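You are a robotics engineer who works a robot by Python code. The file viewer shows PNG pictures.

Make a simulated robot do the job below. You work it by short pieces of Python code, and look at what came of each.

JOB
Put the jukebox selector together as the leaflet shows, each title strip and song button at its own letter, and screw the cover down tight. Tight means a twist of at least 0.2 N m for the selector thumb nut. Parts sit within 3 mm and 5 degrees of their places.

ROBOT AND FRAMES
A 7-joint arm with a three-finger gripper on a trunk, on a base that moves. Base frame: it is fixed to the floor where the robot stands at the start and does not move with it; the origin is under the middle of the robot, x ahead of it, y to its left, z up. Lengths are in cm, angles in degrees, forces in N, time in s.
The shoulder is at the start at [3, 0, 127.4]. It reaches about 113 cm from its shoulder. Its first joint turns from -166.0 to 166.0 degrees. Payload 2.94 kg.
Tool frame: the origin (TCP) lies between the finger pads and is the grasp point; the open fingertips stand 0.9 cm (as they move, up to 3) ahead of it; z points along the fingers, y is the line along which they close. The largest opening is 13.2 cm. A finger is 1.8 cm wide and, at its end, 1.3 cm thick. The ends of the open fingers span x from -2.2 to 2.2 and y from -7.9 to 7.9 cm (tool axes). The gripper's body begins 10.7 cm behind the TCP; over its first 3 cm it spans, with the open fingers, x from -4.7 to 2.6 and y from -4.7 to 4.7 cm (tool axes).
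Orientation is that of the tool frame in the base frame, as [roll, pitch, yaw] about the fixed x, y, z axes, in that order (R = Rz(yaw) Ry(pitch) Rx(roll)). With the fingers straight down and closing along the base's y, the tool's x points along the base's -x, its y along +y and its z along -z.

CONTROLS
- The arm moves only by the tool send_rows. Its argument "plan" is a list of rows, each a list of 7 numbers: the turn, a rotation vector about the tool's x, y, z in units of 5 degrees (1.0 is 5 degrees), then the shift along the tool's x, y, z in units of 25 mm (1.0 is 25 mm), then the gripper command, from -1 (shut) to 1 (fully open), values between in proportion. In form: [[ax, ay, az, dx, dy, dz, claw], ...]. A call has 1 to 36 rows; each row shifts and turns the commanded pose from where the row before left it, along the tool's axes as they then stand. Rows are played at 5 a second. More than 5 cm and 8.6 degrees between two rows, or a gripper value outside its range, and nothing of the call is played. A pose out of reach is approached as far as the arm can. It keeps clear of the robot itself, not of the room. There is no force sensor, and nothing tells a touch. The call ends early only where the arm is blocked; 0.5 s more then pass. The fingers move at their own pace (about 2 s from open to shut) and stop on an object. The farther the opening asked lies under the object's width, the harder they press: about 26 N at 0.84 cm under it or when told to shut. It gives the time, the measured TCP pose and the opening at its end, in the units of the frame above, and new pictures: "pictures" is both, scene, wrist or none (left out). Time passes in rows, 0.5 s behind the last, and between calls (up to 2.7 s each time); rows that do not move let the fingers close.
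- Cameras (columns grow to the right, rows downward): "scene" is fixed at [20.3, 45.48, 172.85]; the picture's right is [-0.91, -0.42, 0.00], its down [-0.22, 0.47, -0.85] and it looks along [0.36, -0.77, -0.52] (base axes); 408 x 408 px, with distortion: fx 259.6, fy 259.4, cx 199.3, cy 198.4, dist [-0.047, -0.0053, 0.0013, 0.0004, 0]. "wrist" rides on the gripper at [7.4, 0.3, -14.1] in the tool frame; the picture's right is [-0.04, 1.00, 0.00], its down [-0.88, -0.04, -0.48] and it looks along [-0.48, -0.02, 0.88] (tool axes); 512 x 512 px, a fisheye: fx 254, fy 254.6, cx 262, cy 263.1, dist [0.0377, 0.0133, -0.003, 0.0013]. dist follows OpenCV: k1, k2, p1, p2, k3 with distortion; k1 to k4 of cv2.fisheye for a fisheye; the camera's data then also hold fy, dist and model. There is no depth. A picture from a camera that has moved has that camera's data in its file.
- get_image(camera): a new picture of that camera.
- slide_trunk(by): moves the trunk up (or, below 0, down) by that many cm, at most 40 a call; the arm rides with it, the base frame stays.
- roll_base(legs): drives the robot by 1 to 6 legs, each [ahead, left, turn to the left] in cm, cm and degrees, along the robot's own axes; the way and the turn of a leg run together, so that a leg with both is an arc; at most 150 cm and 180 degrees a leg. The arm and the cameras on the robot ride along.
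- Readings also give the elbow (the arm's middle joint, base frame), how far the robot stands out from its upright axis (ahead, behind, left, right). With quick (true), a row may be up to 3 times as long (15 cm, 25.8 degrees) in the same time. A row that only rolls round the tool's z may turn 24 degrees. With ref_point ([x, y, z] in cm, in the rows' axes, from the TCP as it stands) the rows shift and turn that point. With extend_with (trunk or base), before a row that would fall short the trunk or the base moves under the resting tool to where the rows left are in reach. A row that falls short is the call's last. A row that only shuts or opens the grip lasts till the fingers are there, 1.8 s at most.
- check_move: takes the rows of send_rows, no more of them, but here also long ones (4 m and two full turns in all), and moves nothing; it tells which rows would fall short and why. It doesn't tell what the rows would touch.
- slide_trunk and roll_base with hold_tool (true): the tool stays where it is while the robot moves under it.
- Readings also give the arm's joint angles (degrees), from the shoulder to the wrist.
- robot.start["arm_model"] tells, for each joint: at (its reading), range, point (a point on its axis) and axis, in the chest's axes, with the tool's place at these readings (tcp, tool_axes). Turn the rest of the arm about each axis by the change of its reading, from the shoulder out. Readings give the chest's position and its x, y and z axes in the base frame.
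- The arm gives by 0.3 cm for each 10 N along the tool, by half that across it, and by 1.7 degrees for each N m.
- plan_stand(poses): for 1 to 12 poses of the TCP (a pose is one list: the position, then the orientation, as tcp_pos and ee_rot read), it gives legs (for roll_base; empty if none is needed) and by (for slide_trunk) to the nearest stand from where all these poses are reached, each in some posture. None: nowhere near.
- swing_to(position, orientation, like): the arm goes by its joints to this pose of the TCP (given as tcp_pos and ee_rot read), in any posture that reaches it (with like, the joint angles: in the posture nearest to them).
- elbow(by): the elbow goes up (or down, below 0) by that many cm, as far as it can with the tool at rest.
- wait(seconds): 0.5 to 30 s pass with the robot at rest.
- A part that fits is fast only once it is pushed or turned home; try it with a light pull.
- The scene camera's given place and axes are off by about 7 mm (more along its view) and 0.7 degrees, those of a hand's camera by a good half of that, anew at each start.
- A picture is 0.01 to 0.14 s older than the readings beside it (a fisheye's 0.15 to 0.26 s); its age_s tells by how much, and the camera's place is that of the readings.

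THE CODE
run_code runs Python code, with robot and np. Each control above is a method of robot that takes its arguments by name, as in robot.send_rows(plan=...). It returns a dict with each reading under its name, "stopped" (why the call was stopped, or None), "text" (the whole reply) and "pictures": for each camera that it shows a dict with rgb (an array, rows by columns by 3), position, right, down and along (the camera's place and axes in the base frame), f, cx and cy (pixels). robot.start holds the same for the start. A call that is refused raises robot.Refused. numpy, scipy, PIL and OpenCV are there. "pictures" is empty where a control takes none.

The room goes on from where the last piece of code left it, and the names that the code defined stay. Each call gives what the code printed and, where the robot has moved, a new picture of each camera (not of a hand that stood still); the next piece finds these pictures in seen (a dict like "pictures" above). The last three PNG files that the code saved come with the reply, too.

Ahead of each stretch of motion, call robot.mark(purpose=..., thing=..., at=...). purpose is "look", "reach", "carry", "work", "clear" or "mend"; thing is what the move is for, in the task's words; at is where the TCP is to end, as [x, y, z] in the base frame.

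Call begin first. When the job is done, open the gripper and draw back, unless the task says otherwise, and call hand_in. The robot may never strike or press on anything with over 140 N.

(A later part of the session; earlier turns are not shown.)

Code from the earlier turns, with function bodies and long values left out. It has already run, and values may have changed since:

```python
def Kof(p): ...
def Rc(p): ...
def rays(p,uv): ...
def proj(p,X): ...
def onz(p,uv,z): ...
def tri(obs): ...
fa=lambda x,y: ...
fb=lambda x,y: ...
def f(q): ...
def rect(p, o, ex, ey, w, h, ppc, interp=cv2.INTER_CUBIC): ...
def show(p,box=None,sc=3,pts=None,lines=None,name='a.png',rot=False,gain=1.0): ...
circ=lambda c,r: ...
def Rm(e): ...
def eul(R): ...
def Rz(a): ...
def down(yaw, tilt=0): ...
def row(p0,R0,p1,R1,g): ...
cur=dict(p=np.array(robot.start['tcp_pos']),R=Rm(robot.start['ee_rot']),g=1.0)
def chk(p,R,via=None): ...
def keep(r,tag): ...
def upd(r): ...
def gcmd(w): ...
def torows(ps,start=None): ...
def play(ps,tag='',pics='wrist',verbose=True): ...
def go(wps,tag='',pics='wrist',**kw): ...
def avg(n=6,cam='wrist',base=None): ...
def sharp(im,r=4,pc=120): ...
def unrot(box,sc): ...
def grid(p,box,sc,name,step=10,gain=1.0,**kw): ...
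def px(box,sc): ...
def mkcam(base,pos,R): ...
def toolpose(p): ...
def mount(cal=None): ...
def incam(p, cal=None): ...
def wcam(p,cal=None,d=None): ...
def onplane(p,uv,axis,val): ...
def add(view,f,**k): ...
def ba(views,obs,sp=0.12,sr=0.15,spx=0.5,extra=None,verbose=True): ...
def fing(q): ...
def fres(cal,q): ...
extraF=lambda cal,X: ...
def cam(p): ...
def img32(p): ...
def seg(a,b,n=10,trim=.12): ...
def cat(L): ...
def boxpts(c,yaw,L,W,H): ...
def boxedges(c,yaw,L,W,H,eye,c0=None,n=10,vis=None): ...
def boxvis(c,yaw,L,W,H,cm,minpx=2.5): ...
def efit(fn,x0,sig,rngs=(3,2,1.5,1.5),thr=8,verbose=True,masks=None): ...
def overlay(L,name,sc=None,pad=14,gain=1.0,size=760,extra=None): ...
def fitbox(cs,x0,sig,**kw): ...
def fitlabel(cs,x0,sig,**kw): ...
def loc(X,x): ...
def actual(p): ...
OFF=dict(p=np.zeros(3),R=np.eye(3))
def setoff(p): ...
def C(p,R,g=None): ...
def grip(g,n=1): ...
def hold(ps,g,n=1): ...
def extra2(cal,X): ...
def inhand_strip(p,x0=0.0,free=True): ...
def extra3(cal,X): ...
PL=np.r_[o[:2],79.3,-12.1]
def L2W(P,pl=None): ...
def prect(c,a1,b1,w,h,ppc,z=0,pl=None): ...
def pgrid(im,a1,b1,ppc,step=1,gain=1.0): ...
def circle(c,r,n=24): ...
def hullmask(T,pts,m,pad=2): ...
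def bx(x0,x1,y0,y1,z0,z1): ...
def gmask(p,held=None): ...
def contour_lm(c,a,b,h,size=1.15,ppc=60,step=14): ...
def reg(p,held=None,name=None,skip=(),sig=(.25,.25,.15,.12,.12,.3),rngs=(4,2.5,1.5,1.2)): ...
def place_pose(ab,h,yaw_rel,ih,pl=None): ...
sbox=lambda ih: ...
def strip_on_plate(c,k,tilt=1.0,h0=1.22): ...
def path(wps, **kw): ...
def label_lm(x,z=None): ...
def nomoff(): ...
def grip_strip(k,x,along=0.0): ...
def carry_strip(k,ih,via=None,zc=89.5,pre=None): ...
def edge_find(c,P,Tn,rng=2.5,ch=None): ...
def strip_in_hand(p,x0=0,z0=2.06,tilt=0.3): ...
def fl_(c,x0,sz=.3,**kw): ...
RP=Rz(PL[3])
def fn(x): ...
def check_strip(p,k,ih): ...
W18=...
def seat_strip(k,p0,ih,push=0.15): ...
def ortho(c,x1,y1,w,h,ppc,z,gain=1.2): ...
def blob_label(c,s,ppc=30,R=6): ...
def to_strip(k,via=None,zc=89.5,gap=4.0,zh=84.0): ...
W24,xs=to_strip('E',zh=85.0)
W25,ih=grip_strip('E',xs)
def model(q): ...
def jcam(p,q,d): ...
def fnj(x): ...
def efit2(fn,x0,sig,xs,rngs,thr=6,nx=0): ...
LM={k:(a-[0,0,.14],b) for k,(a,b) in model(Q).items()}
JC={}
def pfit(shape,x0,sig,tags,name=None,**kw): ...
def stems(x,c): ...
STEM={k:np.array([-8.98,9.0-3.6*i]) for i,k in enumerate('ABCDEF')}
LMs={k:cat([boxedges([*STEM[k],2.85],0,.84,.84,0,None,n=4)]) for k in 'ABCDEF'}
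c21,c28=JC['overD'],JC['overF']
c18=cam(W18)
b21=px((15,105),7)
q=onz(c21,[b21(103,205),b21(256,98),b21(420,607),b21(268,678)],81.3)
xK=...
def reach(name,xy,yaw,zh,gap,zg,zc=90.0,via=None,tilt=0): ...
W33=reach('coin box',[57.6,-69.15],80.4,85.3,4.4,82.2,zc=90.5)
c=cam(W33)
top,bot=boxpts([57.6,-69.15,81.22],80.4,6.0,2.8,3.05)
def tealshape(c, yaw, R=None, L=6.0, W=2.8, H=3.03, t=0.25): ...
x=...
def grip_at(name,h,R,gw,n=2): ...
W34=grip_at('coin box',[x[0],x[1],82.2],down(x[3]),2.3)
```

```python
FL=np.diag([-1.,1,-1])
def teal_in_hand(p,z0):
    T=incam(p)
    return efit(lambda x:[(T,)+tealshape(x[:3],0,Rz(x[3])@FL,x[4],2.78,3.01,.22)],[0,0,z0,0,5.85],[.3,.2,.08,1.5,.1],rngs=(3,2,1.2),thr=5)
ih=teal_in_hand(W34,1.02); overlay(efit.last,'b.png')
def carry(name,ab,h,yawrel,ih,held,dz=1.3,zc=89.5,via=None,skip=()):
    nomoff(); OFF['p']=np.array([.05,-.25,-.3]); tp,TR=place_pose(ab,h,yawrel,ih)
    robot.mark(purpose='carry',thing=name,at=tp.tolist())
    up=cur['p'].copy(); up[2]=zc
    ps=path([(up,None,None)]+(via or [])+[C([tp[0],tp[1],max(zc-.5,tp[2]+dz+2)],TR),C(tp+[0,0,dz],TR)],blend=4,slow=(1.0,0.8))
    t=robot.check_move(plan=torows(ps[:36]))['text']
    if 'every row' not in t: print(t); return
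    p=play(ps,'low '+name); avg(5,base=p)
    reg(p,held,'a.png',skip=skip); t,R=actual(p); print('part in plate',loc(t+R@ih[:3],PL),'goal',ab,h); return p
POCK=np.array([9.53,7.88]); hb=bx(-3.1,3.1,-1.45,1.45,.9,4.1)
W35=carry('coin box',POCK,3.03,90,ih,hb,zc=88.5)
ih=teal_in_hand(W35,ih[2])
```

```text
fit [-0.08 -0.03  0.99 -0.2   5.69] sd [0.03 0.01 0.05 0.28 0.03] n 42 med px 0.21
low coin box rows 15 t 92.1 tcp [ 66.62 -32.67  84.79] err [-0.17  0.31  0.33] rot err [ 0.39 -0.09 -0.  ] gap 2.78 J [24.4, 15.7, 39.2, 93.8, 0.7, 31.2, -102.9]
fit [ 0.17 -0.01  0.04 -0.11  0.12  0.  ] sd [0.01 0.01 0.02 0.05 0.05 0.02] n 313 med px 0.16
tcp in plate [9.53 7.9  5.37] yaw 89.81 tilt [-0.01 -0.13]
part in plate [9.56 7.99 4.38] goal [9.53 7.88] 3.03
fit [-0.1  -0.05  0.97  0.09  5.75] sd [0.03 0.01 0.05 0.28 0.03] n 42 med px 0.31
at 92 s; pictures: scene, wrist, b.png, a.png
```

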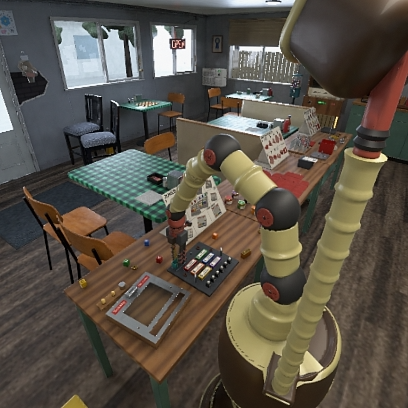

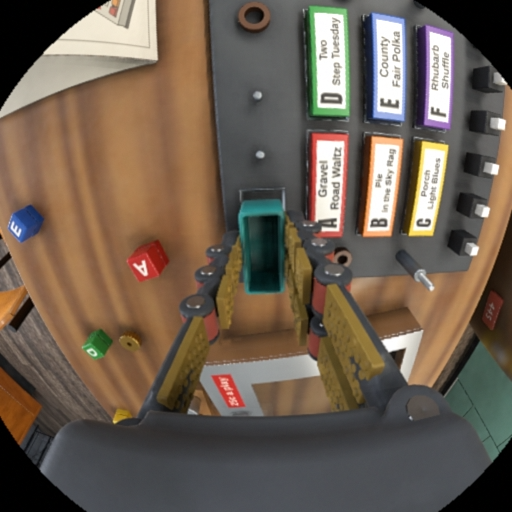

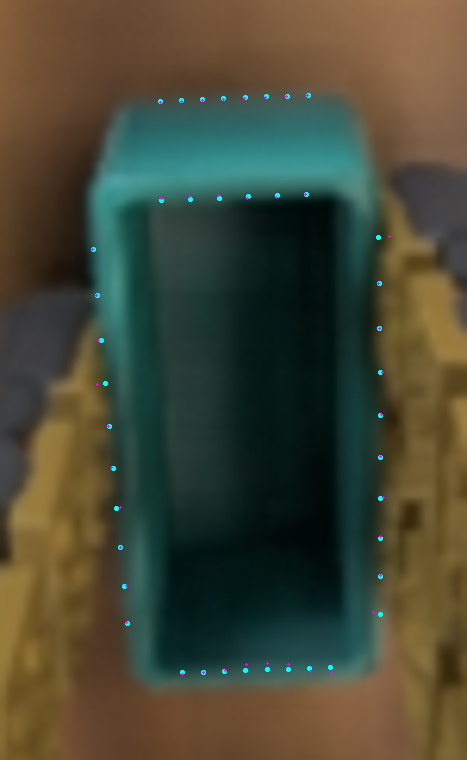

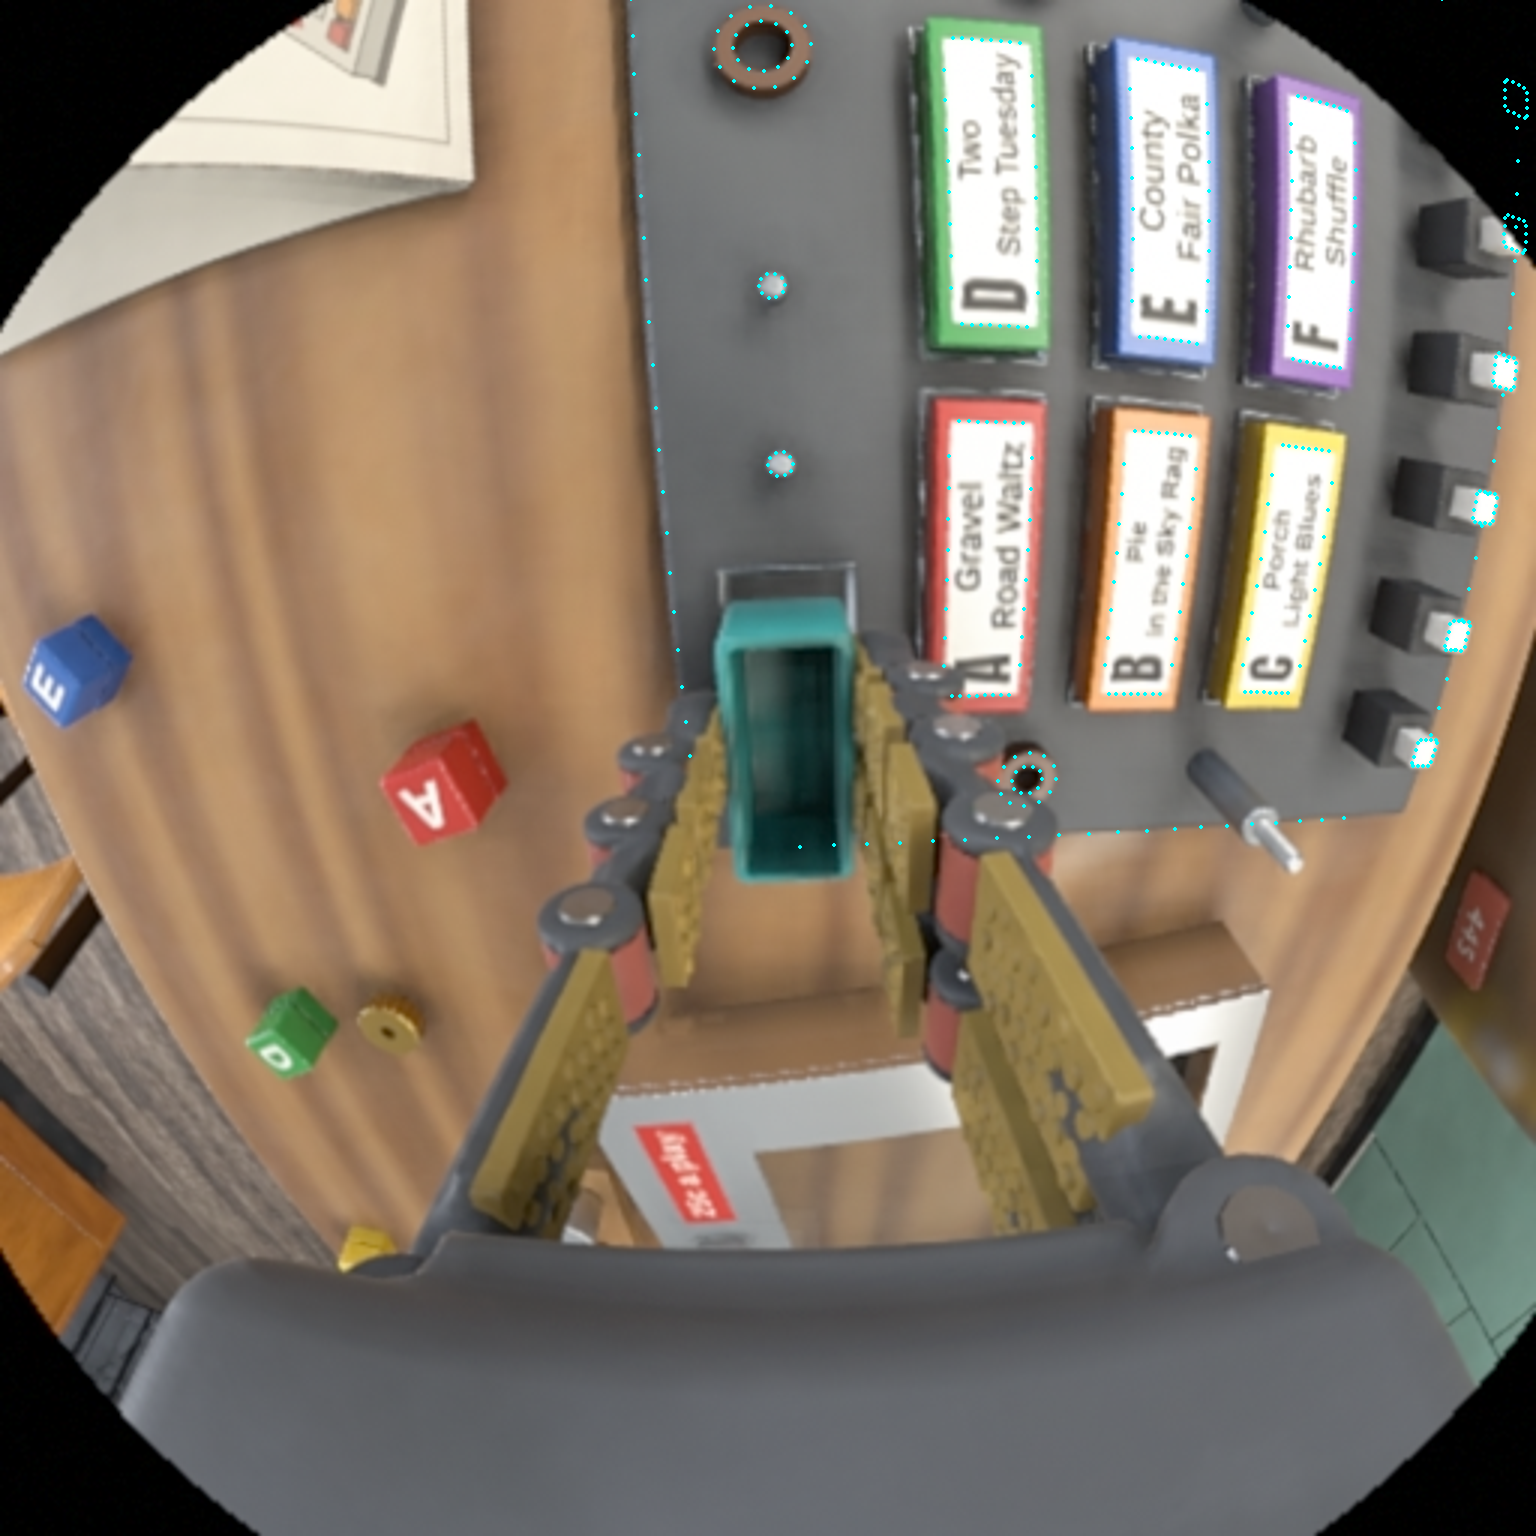

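```python
ih=np.array([-0.16,-0.02,0.99,-0.1])
def seat(name,p0,ab,h,yawrel,ih,held,push=0.25,skip=(),v=0.5,purpose='carry'):
    tp,TR=place_pose(ab,h,yawrel,ih); robot.mark(purpose=purpose,thing=name,at=tp.tolist())
    z0=actual(p0)[0][2]-tp[2]
    ps=path([C(tp+[0,0,max(z0-.3,.3)],TR),C(tp+[0,0,-push],TR)],vmax=v,blend=0.1)
    p=play(hold(ps,cur['g']),'seat '+name); avg(4,base=p); o=OFF['p'].copy()
    reg(p,held,skip=skip); t,R=actual(p); q=loc(t+R@ih[:3],PL); print('part in plate',q,'goal',ab,h,'pushed',OFF['p']-o)
    grid(p,(190,160,340,320),7,'a.png',gain=1.3); return p,q
W36,q=seat('coin box',W35,POCK,3.03,90,ih,hb); teal_in_hand(W36,ih[2])
```

```text
seat coin box rows 5 t 93.2 tcp [ 66.66 -32.93  83.84] err [-0.07  0.22  0.98] rot err [ 0.4  -0.2  -0.09] gap 2.78 J [24.6, 17.0, 39.4, 92.9, 0.6, 30.6, -102.9]
fit [ 0.11  0.16 -0.01 -0.1   0.06  0.15] sd [0.01 0.01 0.02 0.05 0.06 0.02] n 283 med px 0.17
tcp in plate [9.61 7.76 4.42] yaw 89.84 tilt [-0.13 -0.09]
part in plate [9.63 7.92 3.43] goal [9.53 7.88] 3.03 pushed [-0.11 -0.02 -0.65]
fit [-0.05 -0.03  0.89  0.18  5.7 ] sd [0.03 0.01 0.05 0.28 0.03] n 42 med px 0.24
at 93 s; pictures: scene, wrist, a.png
```

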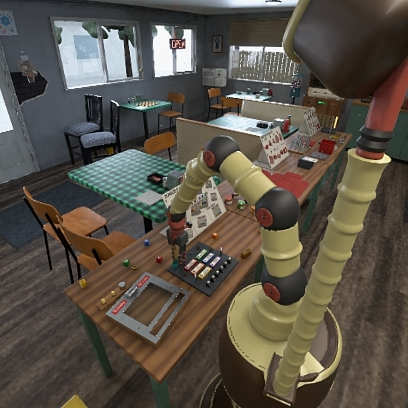

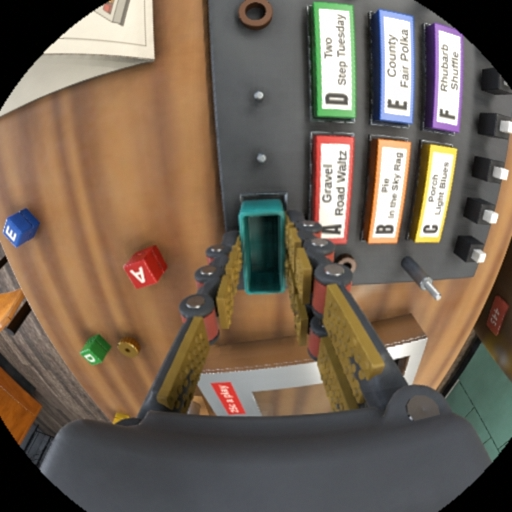

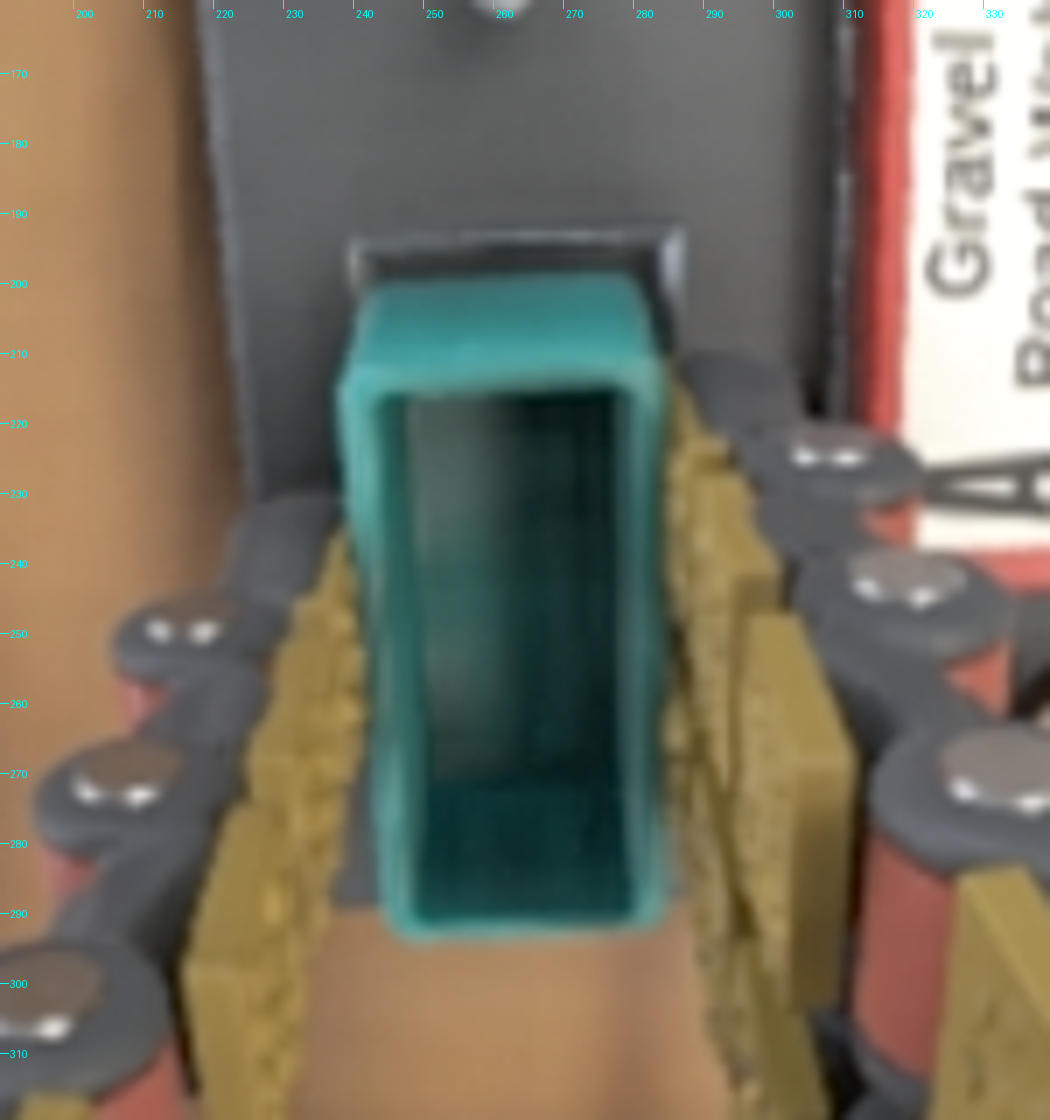

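```python
c=cam(W36); f=px((190,160),7)
print('rim corners',loc(onz(c,[f(352,240),f(683,229)],PL[2]+.42),PL))
print('box bottom',loc(onz(c,[f(370,283),f(635,273)],PL[2]+.45),PL))
c=cam(W35); f=px((0,0),3); print('rim corners',loc(onz(c,[f(720,569),f(855,564)],PL[2]+.42),PL))
def rimfit(x,c): return boxedges([x[0],x[1],x[2]],0,x[3],x[4],0,None,n=10)
pgrid(prect(cam(W36),13,12,10,7,120,0.42),13,12,120,step=.5,gain=1.5).save('a.png')
```

```text
rim corners [[11.14  4.53  0.42]
 [ 7.82  4.55  0.42]]
box bottom [[10.98  4.98  0.45]
 [ 8.31  4.99  0.45]]
rim corners [[11.13  4.54  0.42]
 [ 7.83  4.56  0.42]]
at 93 s; pictures: a.png
```

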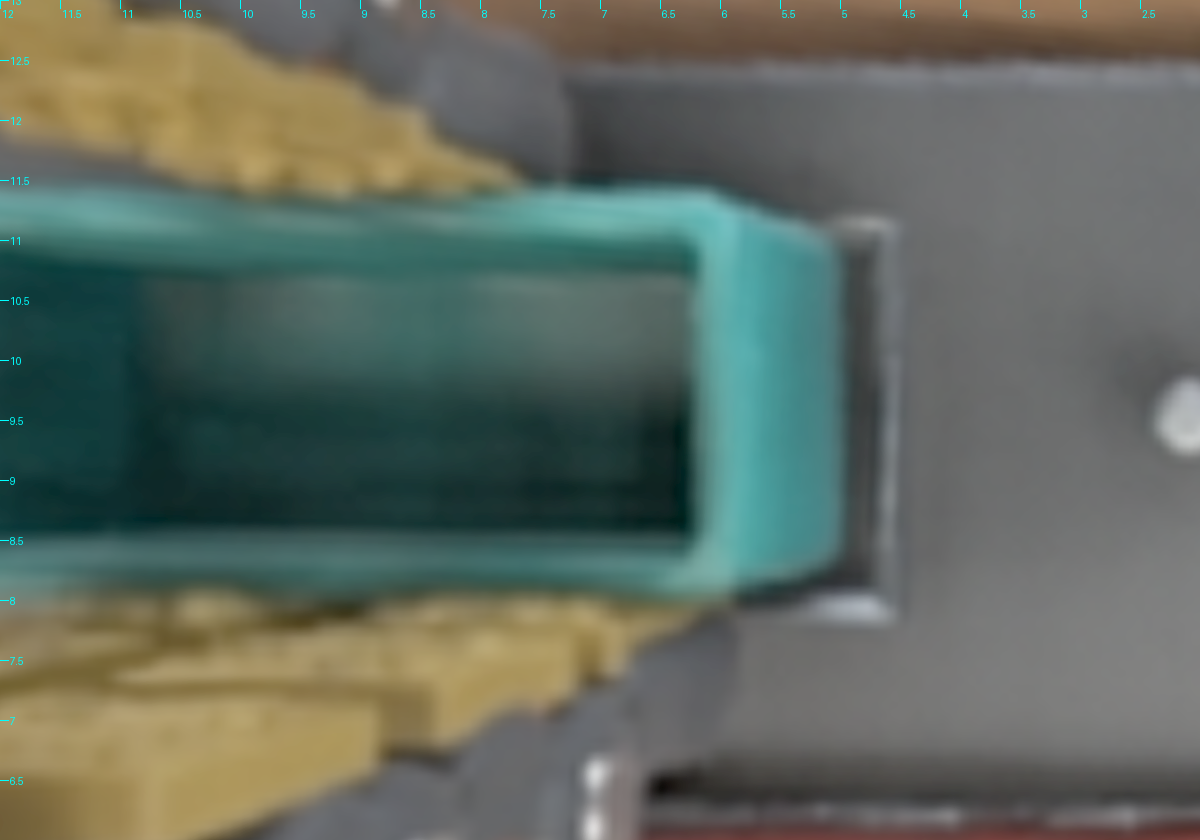

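```python
def nudge(name,da,db,up,dn,held,ih,skip=(),purpose='mend'):
    s=RP@[da,db,0]; p0=cur['p'].copy(); robot.mark(purpose=purpose,thing=name,at=(cur['mp']+s+[0,0,up-dn]).tolist())
    n=max(1,int(np.ceil(dn/.45)))
    ps=[(p0+[0,0,up],cur['R'],cur['g']),(p0+s+[0,0,up],cur['R'],cur['g'])]+[(p0+s+[0,0,up-dn*(i+1)/n],cur['R'],cur['g']) for i in range(n)]
    p=play(hold(ps,cur['g']),'nudge '+name); avg(4,base=p)
    reg(p,held,skip=skip); t,R=actual(p); q=loc(t+R@ih[:3],PL); print('part in plate',q,'offset',OFF['p'])
    grid(p,(190,160,340,320),7,'a.png',gain=1.3); return p,q
W37,q=nudge('coin box',-.15,-.11,.85,.85,hb,ih); teal_in_hand(W37,ih[2])
```

```text
nudge coin box rows 5 t 94.5 tcp [ 66.48 -32.96  83.54] err [-0.08  0.27  0.68] rot err [ 0.27  0.13 -0.09] gap 2.78 J [24.6, 17.1, 39.6, 93.0, 0.2, 30.3, -102.6]
fit [ 0.04 -0.02 -0.14 -0.21  0.07  0.03] sd [0.01 0.01 0.02 0.05 0.06 0.03] n 276 med px 0.18
tcp in plate [9.49 7.62 3.92] yaw 89.75 tilt [0.05 0.12]
part in plate [9.51 7.77 2.92] offset [-0.14 -0.33 -0.5 ]
fit [-0.06 -0.03  0.84 -0.06  5.81] sd [0.03 0.01 0.05 0.27 0.03] n 42 med px 0.38
at 94 s; pictures: scene, wrist, a.png
```

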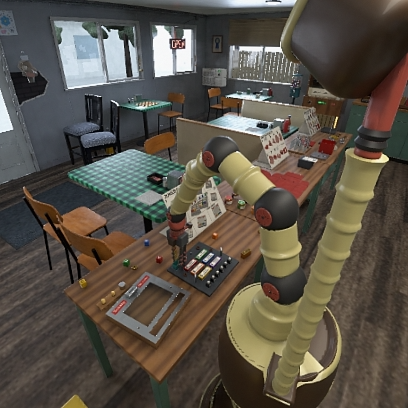

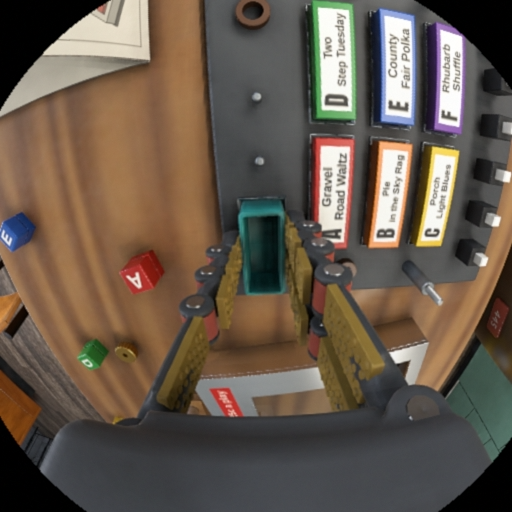

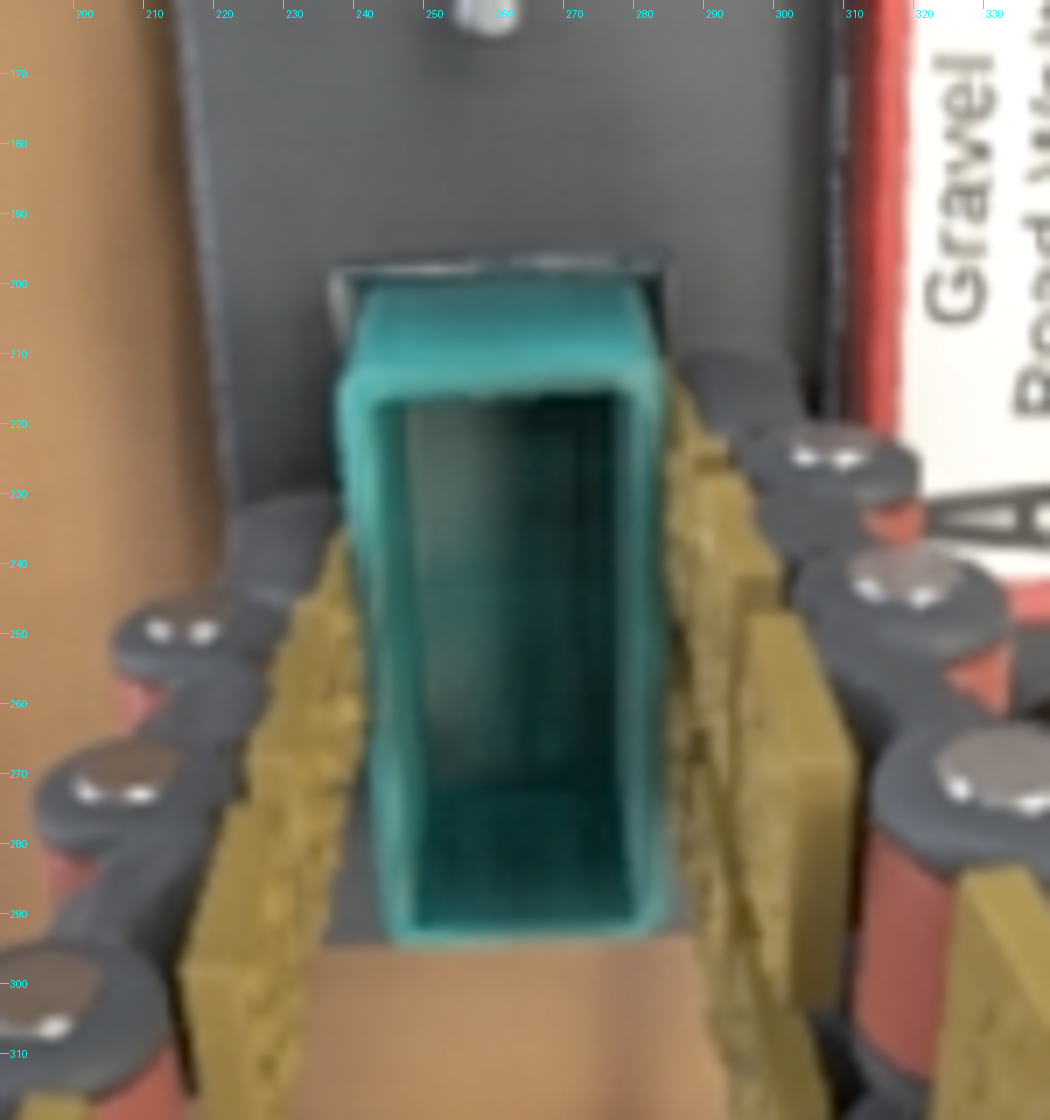

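```python
def release(name,gw,up=0.25,pics=None):
    robot.mark(purpose='clear',thing=name,at=(cur['mp']+[0,0,6]).tolist())
    e=cur['p']+[0,0,up]; return play([(e,cur['R'],cur['g']),(e,cur['R'],gcmd(gw))],'release '+name,pics=pics)
release('coin box',3.45)
W38=reach('coin chute block',xK[:2],64.4,85.3,3.8,82.2,zc=90.5)
c=cam(W38); c['mask']=gmask(W38)
def blockshape(c,R,L=5.6,W=2.15,H=3.08,r=.33,sp=2.0):
    E=[seg([-L/2,W/2,0],[L/2,W/2,0],10),seg([-L/2,-W/2,0],[L/2,-W/2,0],10),seg([L/2,-W/2,0],[L/2,W/2,0],6,.2),seg([-L/2,-W/2,0],[-L/2,W/2,0],6,.2),seg([-L/2,-W/2,-H],[-L/2,W/2,-H],6,.2),circle([sp,0,0],r,10),circle([-sp,0,0],r,10)]
    P,Tn=cat(E); return P@R.T+c,Tn@R.T
x=efit(lambda x:[(c,)+blockshape(x[:3],Rz(x[3]),*x[4:])],[*xK[:4],5.6,2.15,3.08,.33,2.0],[.3,.3,.15,2,.1,.1,.08,.05,.01],rngs=(5,3,1.5,1.2),thr=5); overlay(efit.last,'a.png',pad=30)
```

```text
release coin box rows 2 t 95.3 tcp [ 66.38 -33.14  83.3 ] err [-0.18  0.09  0.19] rot err [ 0.29  0.23 -0.09] gap 3.46 J [24.7, 17.0, 39.7, 93.1, 0.2, 30.2, -102.7]
over coin chute block rows 14 t 99.2 tcp [ 39.3  -54.57  85.05] err [-0.1   0.17  0.05] rot err [0.27 0.09 0.  ] gap 3.83 J [64.8, 10.6, 41.1, 99.9, 0.1, 28.6, -129.5]
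fit [ 39.28 -54.67  81.28  64.28   5.59   2.25   3.06   0.34   2.  ] sd [0.02 0.03 0.09 0.21 0.03 0.02 0.06 0.01 0.01] n 58 med px 0.14
at 99 s; pictures: scene, wrist, a.png
```

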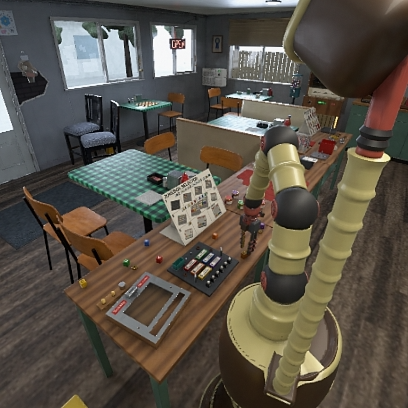

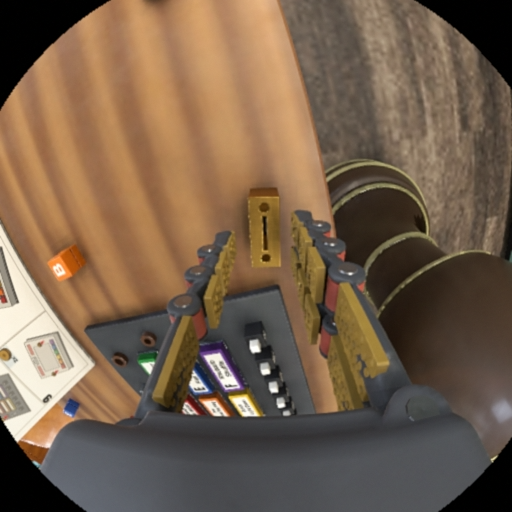

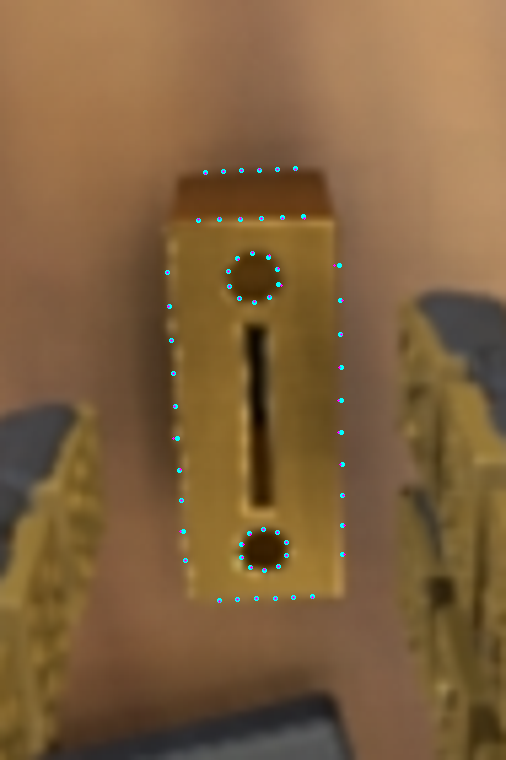

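```python
xK=x
W39=grip_at('coin chute block',[x[0],x[1],82.25],down(x[3]),1.75)
def block_in_hand(p,z0,tilt=.3):
    T=incam(p)
    def fn(x):
        P,Tn=blockshape(np.zeros(3),FL,5.6,2.22,3.06,.34,2.0); R=Rm([x[4],x[5],x[3]]); return [(T,P@R.T+x[:3],Tn@R.T)]
    return efit(fn,[0,0,z0,0,0,0],[.3,.2,.1,1.5,tilt,tilt],rngs=(4,2.5,1.5,1.2),thr=5)
ih=block_in_hand(W39,1.0); hk=bx(-2.9,2.9,-1.15,1.15,.9,4.1)
if 1.95<cur['gap']<2.35:
    W40=carry('coin chute block',[9.51,0],3.06,90,ih,hk,dz=1.9,zc=91.5,skip=('pins',))
    ih=block_in_hand(W40,ih[2],1.0); overlay(efit.last,'b.png',pad=50,gain=1.3,size=1000)
```

```text
grip coin chute block rows 6 t 101.5 tcp [ 39.11 -54.77  82.3 ] err [-0.08  0.13  0.1 ] rot err [ 0.37  0.27 -0.18] gap 2.2 J [65.2, 13.4, 42.5, 98.5, -0.2, 25.7, -129.2]
fit [-0.08 -0.03  0.94 -0.13  0.02 -0.03] sd [0.01 0.01 0.03 0.2  0.3  0.2 ] n 58 med px 0.19
low coin chute block rows 14 t 105.4 tcp [ 64.88 -40.46  85.25] err [-0.24  0.21  0.21] rot err [0.26 0.25 0.03] gap 2.2 J [32.5, 18.1, 37.4, 90.6, 0.2, 33.9, -110.6]
fit [ 0.09  0.09 -0.08 -0.26 -0.05 -0.02] sd [0.01 0.01 0.02 0.04 0.05 0.02] n 342 med px 0.17
tcp in plate [ 9.66 -0.07  5.73] yaw 89.87 tilt [ 0.05 -0.02]
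part in plate [9.69 0.01 4.79] goal [9.51, 0] 3.06
fit [-0.08 -0.03  0.92 -0.12  0.   -0.14] sd [0.01 0.01 0.03 0.19 0.89 0.24] n 58 med px 0.16
at 105 s; pictures: scene, wrist, a.png, b.png
```

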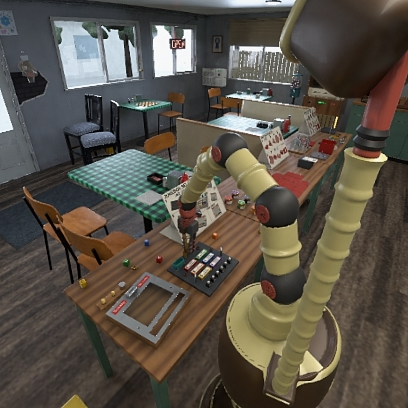

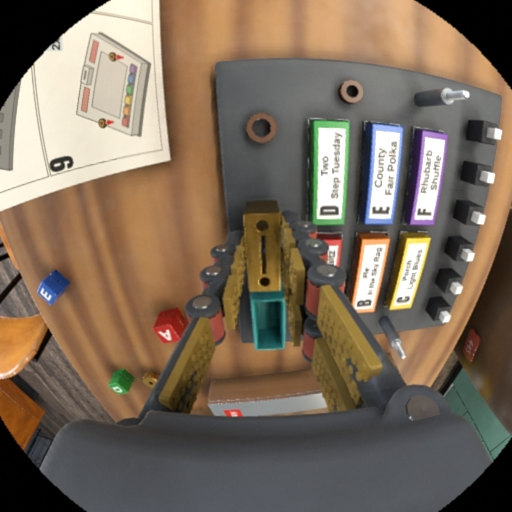

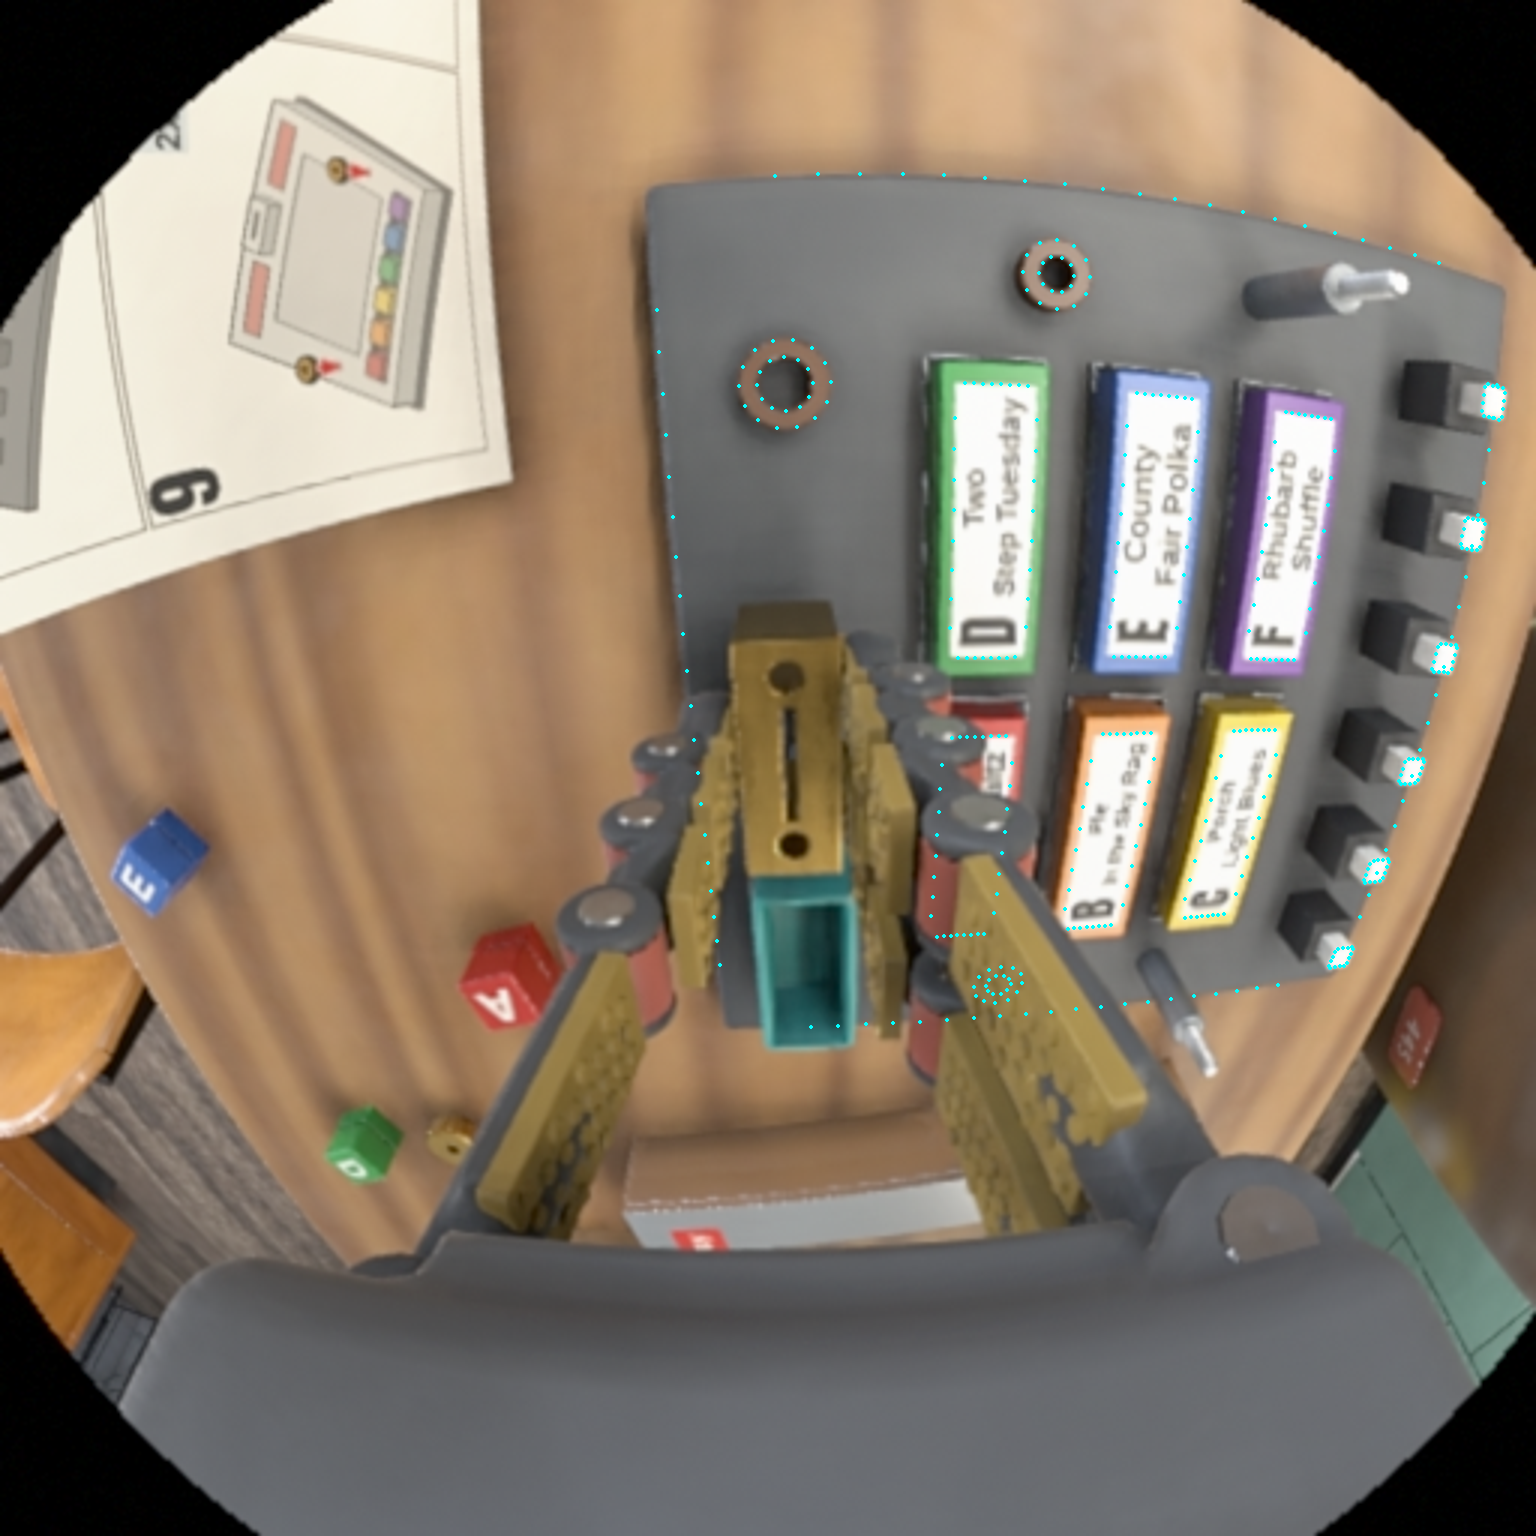

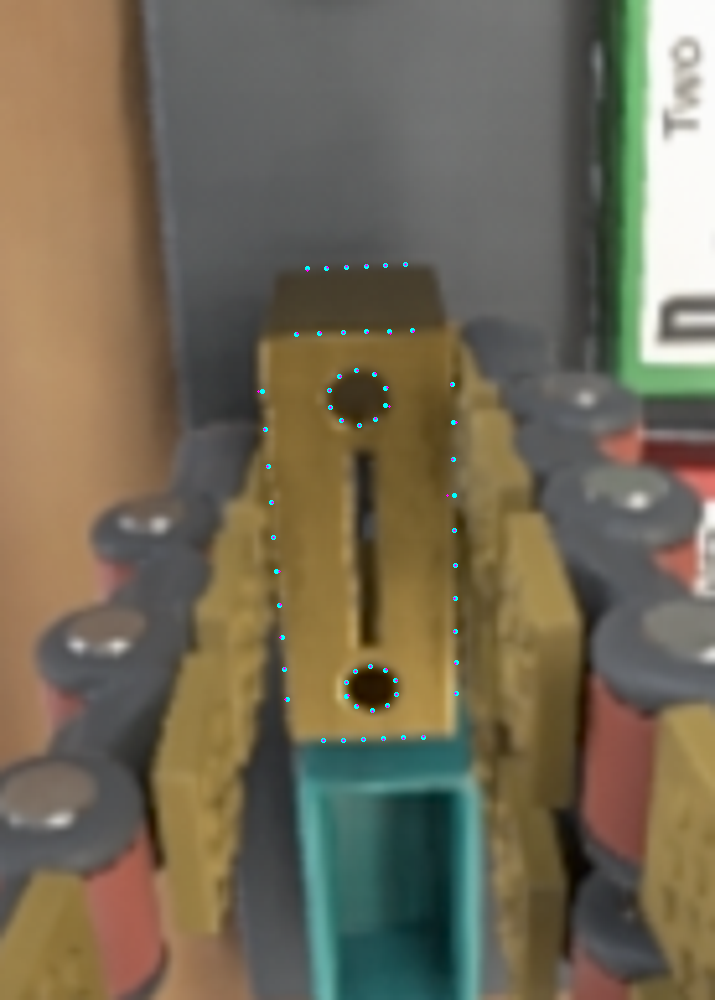

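```python
def align(name,ab,h,dz,yawrel,ih,held,skip=(),ref=None):
    tp,TR=place_pose(ab,h,yawrel,ih); robot.mark(purpose='carry',thing=name,at=tp.tolist())
    p=play([C(tp+[0,0,dz],TR,cur['g'])]*2,'align '+name); avg(5,base=p)
    reg(p,held,skip=skip); t,R=actual(p); q=loc(t+R@(ih[:3] if ref is None else ref),PL); print('part in plate',q,'goal',ab); return p,q
ih=np.array([-.08,-.03,.93,-.12])
W41,q=align('coin chute block',[9.51,0],3.06,1.52,90,ih,hk,skip=('pins',))
```

```text
align coin chute block rows 2 t 105.9 tcp [ 64.74 -40.52  85.09] err [-0.21  0.12  0.27] rot err [0.29 0.29 0.02] gap 2.2 J [32.6, 18.1, 37.6, 90.8, 0.2, 33.6, -110.7]
fit [ 0.2  -0.18 -0.07 -0.22 -0.05  0.06] sd [0.01 0.01 0.02 0.04 0.05 0.02] n 341 med px 0.17
tcp in plate [ 9.5  -0.16  5.64] yaw 89.88 tilt [ 0.1  -0.02]
part in plate [ 9.53 -0.08  4.71] goal [9.51, 0]
at 106 s; pictures: scene, wrist
```

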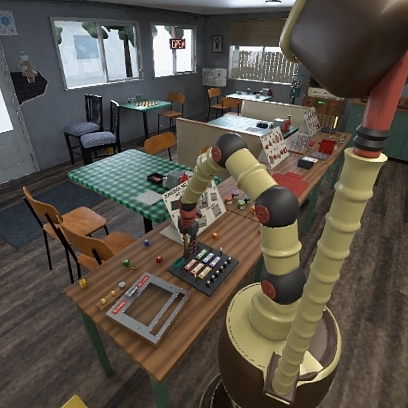

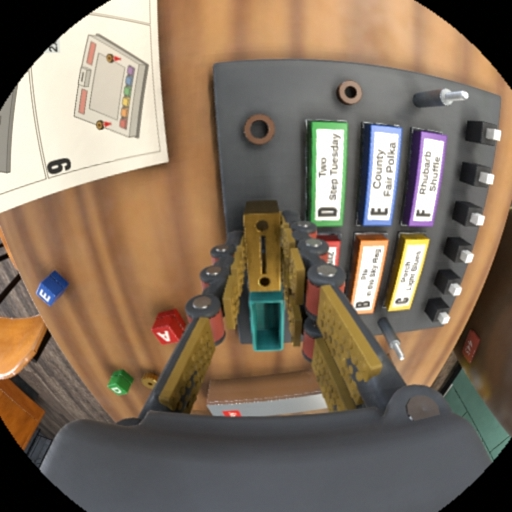

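```python
def insert(name,ab,h,yawrel,ih,held,z_try,push=.3,skip=(),pic=(190,160,340,320)):
    tp,TR=place_pose(ab,h,yawrel,ih); robot.mark(purpose='carry',thing=name,at=tp.tolist())
    z0=cur['p'][2]-OFF['p'][2]-tp[2]; n=max(1,int(np.ceil((z0-z_try)/.4)))
    ps=[C(tp+[0,0,z0-.05],TR,cur['g'])]+[C(tp+[0,0,z0+(z_try-z0)*(i+1)/n],TR,cur['g']) for i in range(n)]
    o=dict(OFF); p=play(ps,'start '+name); avg(3,base=p); reg(p,held,skip=skip); t,R=actual(p); q=loc(t+R@ih[:3],PL); lag=q[2]-h-z_try
    print('part in plate',q,'lag',lag.round(2))
    if lag<0.28:
        OFF.update(o); robot.mark(purpose='work',thing=name,at=tp.tolist()); n=max(1,int(np.ceil((z_try+push)/.45)))
        ps=[C(tp+[0,0,z_try-(z_try+push)*(i+1)/n],TR,cur['g']) for i in range(n)]
        p=play(hold(ps,cur['g']),'home '+name); avg(3,base=p); reg(p,held,skip=skip); t,R=actual(p); q=loc(t+R@ih[:3],PL); print('part in plate',q,'goal',ab,h,'pushed',OFF['p']-o['p'])
    grid(p,pic,7,'a.png',gain=1.3); return p,q
W42,q=insert('coin chute block',[9.51,0],3.06,90,ih,hk,0.8,skip=('pins',)); block_in_hand(W42,ih[2],1.0)
```

```text
start coin chute block rows 4 t 107.1 tcp [ 64.79 -40.53  84.18] err [-0.15  0.03  0.21] rot err [0.23 0.41 0.11] gap 2.2 J [32.5, 18.8, 38.0, 90.5, 0.1, 32.6, -110.6]
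fit [ 0.07 -0.08  0.09 -0.21  0.04  0.06] sd [0.01 0.01 0.02 0.04 0.05 0.02] n 332 med px 0.19
tcp in plate [ 9.43 -0.08  4.8 ] yaw 89.92 tilt [0.08 0.02]
part in plate [ 9.46 -0.    3.87] lag 0.01
home coin chute block rows 4 t 107.9 tcp [ 64.69 -40.38  83.62] err [-0.25  0.18  0.75] rot err [0.21 0.31 0.11] gap 2.2 J [32.5, 19.5, 38.1, 90.1, 0.0, 32.3, -110.5]
fit [ 0.01 -0.01  0.04 -0.3  -0.04 -0.01] sd [0.   0.01 0.01 0.04 0.05 0.02] n 318 med px 0.19
tcp in plate [ 9.39 -0.05  4.23] yaw 89.92 tilt [0.01 0.15]
part in plate [9.42 0.02 3.3 ] goal [9.51, 0] 3.06 pushed [ 0.08 -0.05 -0.54]
fit [-0.08 -0.03  0.92 -0.07 -0.06 -0.01] sd [0.01 0.01 0.03 0.19 0.89 0.23] n 58 med px 0.13
at 108 s; pictures: scene, wrist, a.png
```

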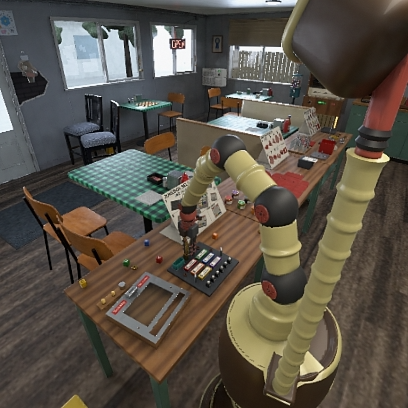

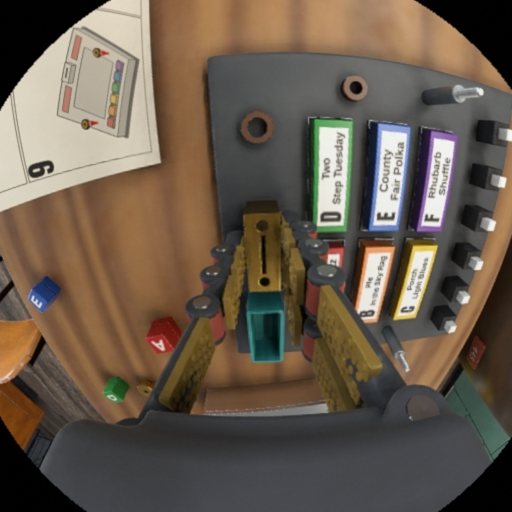

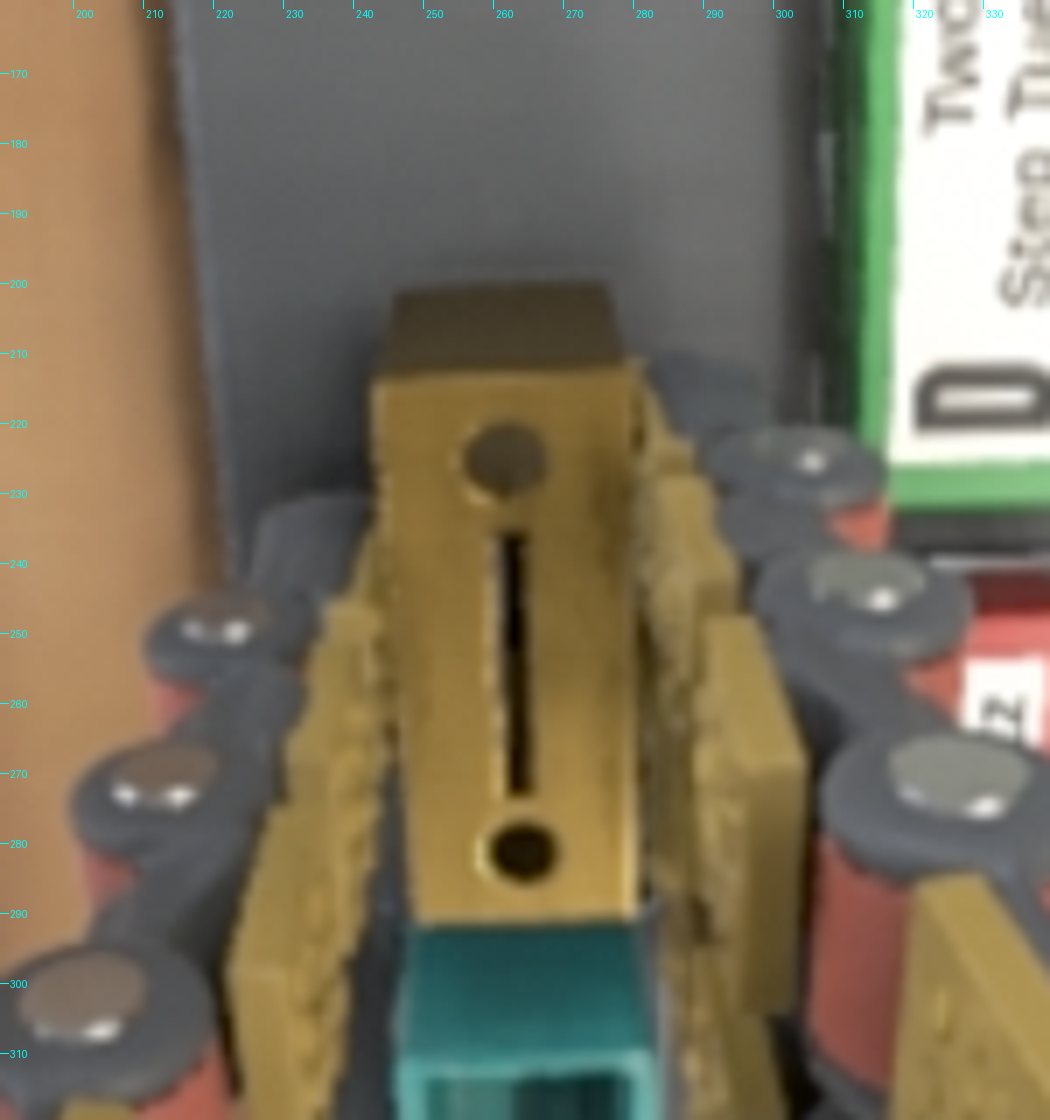

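```python
ZT=78.1
c24,c25=cam(W24),cam(W25)
for p,c in ((W24,c24),(W25,c25)):
    x=fl_(c,[95.2,-12.08,79.4,85.2]); 
grid(W25,(345,190,512,390),7,'a.png',gain=1.2)
show(avg(6,'scene'),(88,270,150,322),20,name='b.png')
```

```text
fit [ 95.22 -12.08  79.43  85.14   6.68   1.95] sd [0.01 0.01 0.04 0.22 0.   0.01] n 56 med px 0.07
fit [ 95.33 -12.05  79.45  85.14   6.68   1.95] sd [0.01 0.01 0.03 0.19 0.   0.01] n 56 med px 0.12
at 108 s; pictures: a.png, b.png
```

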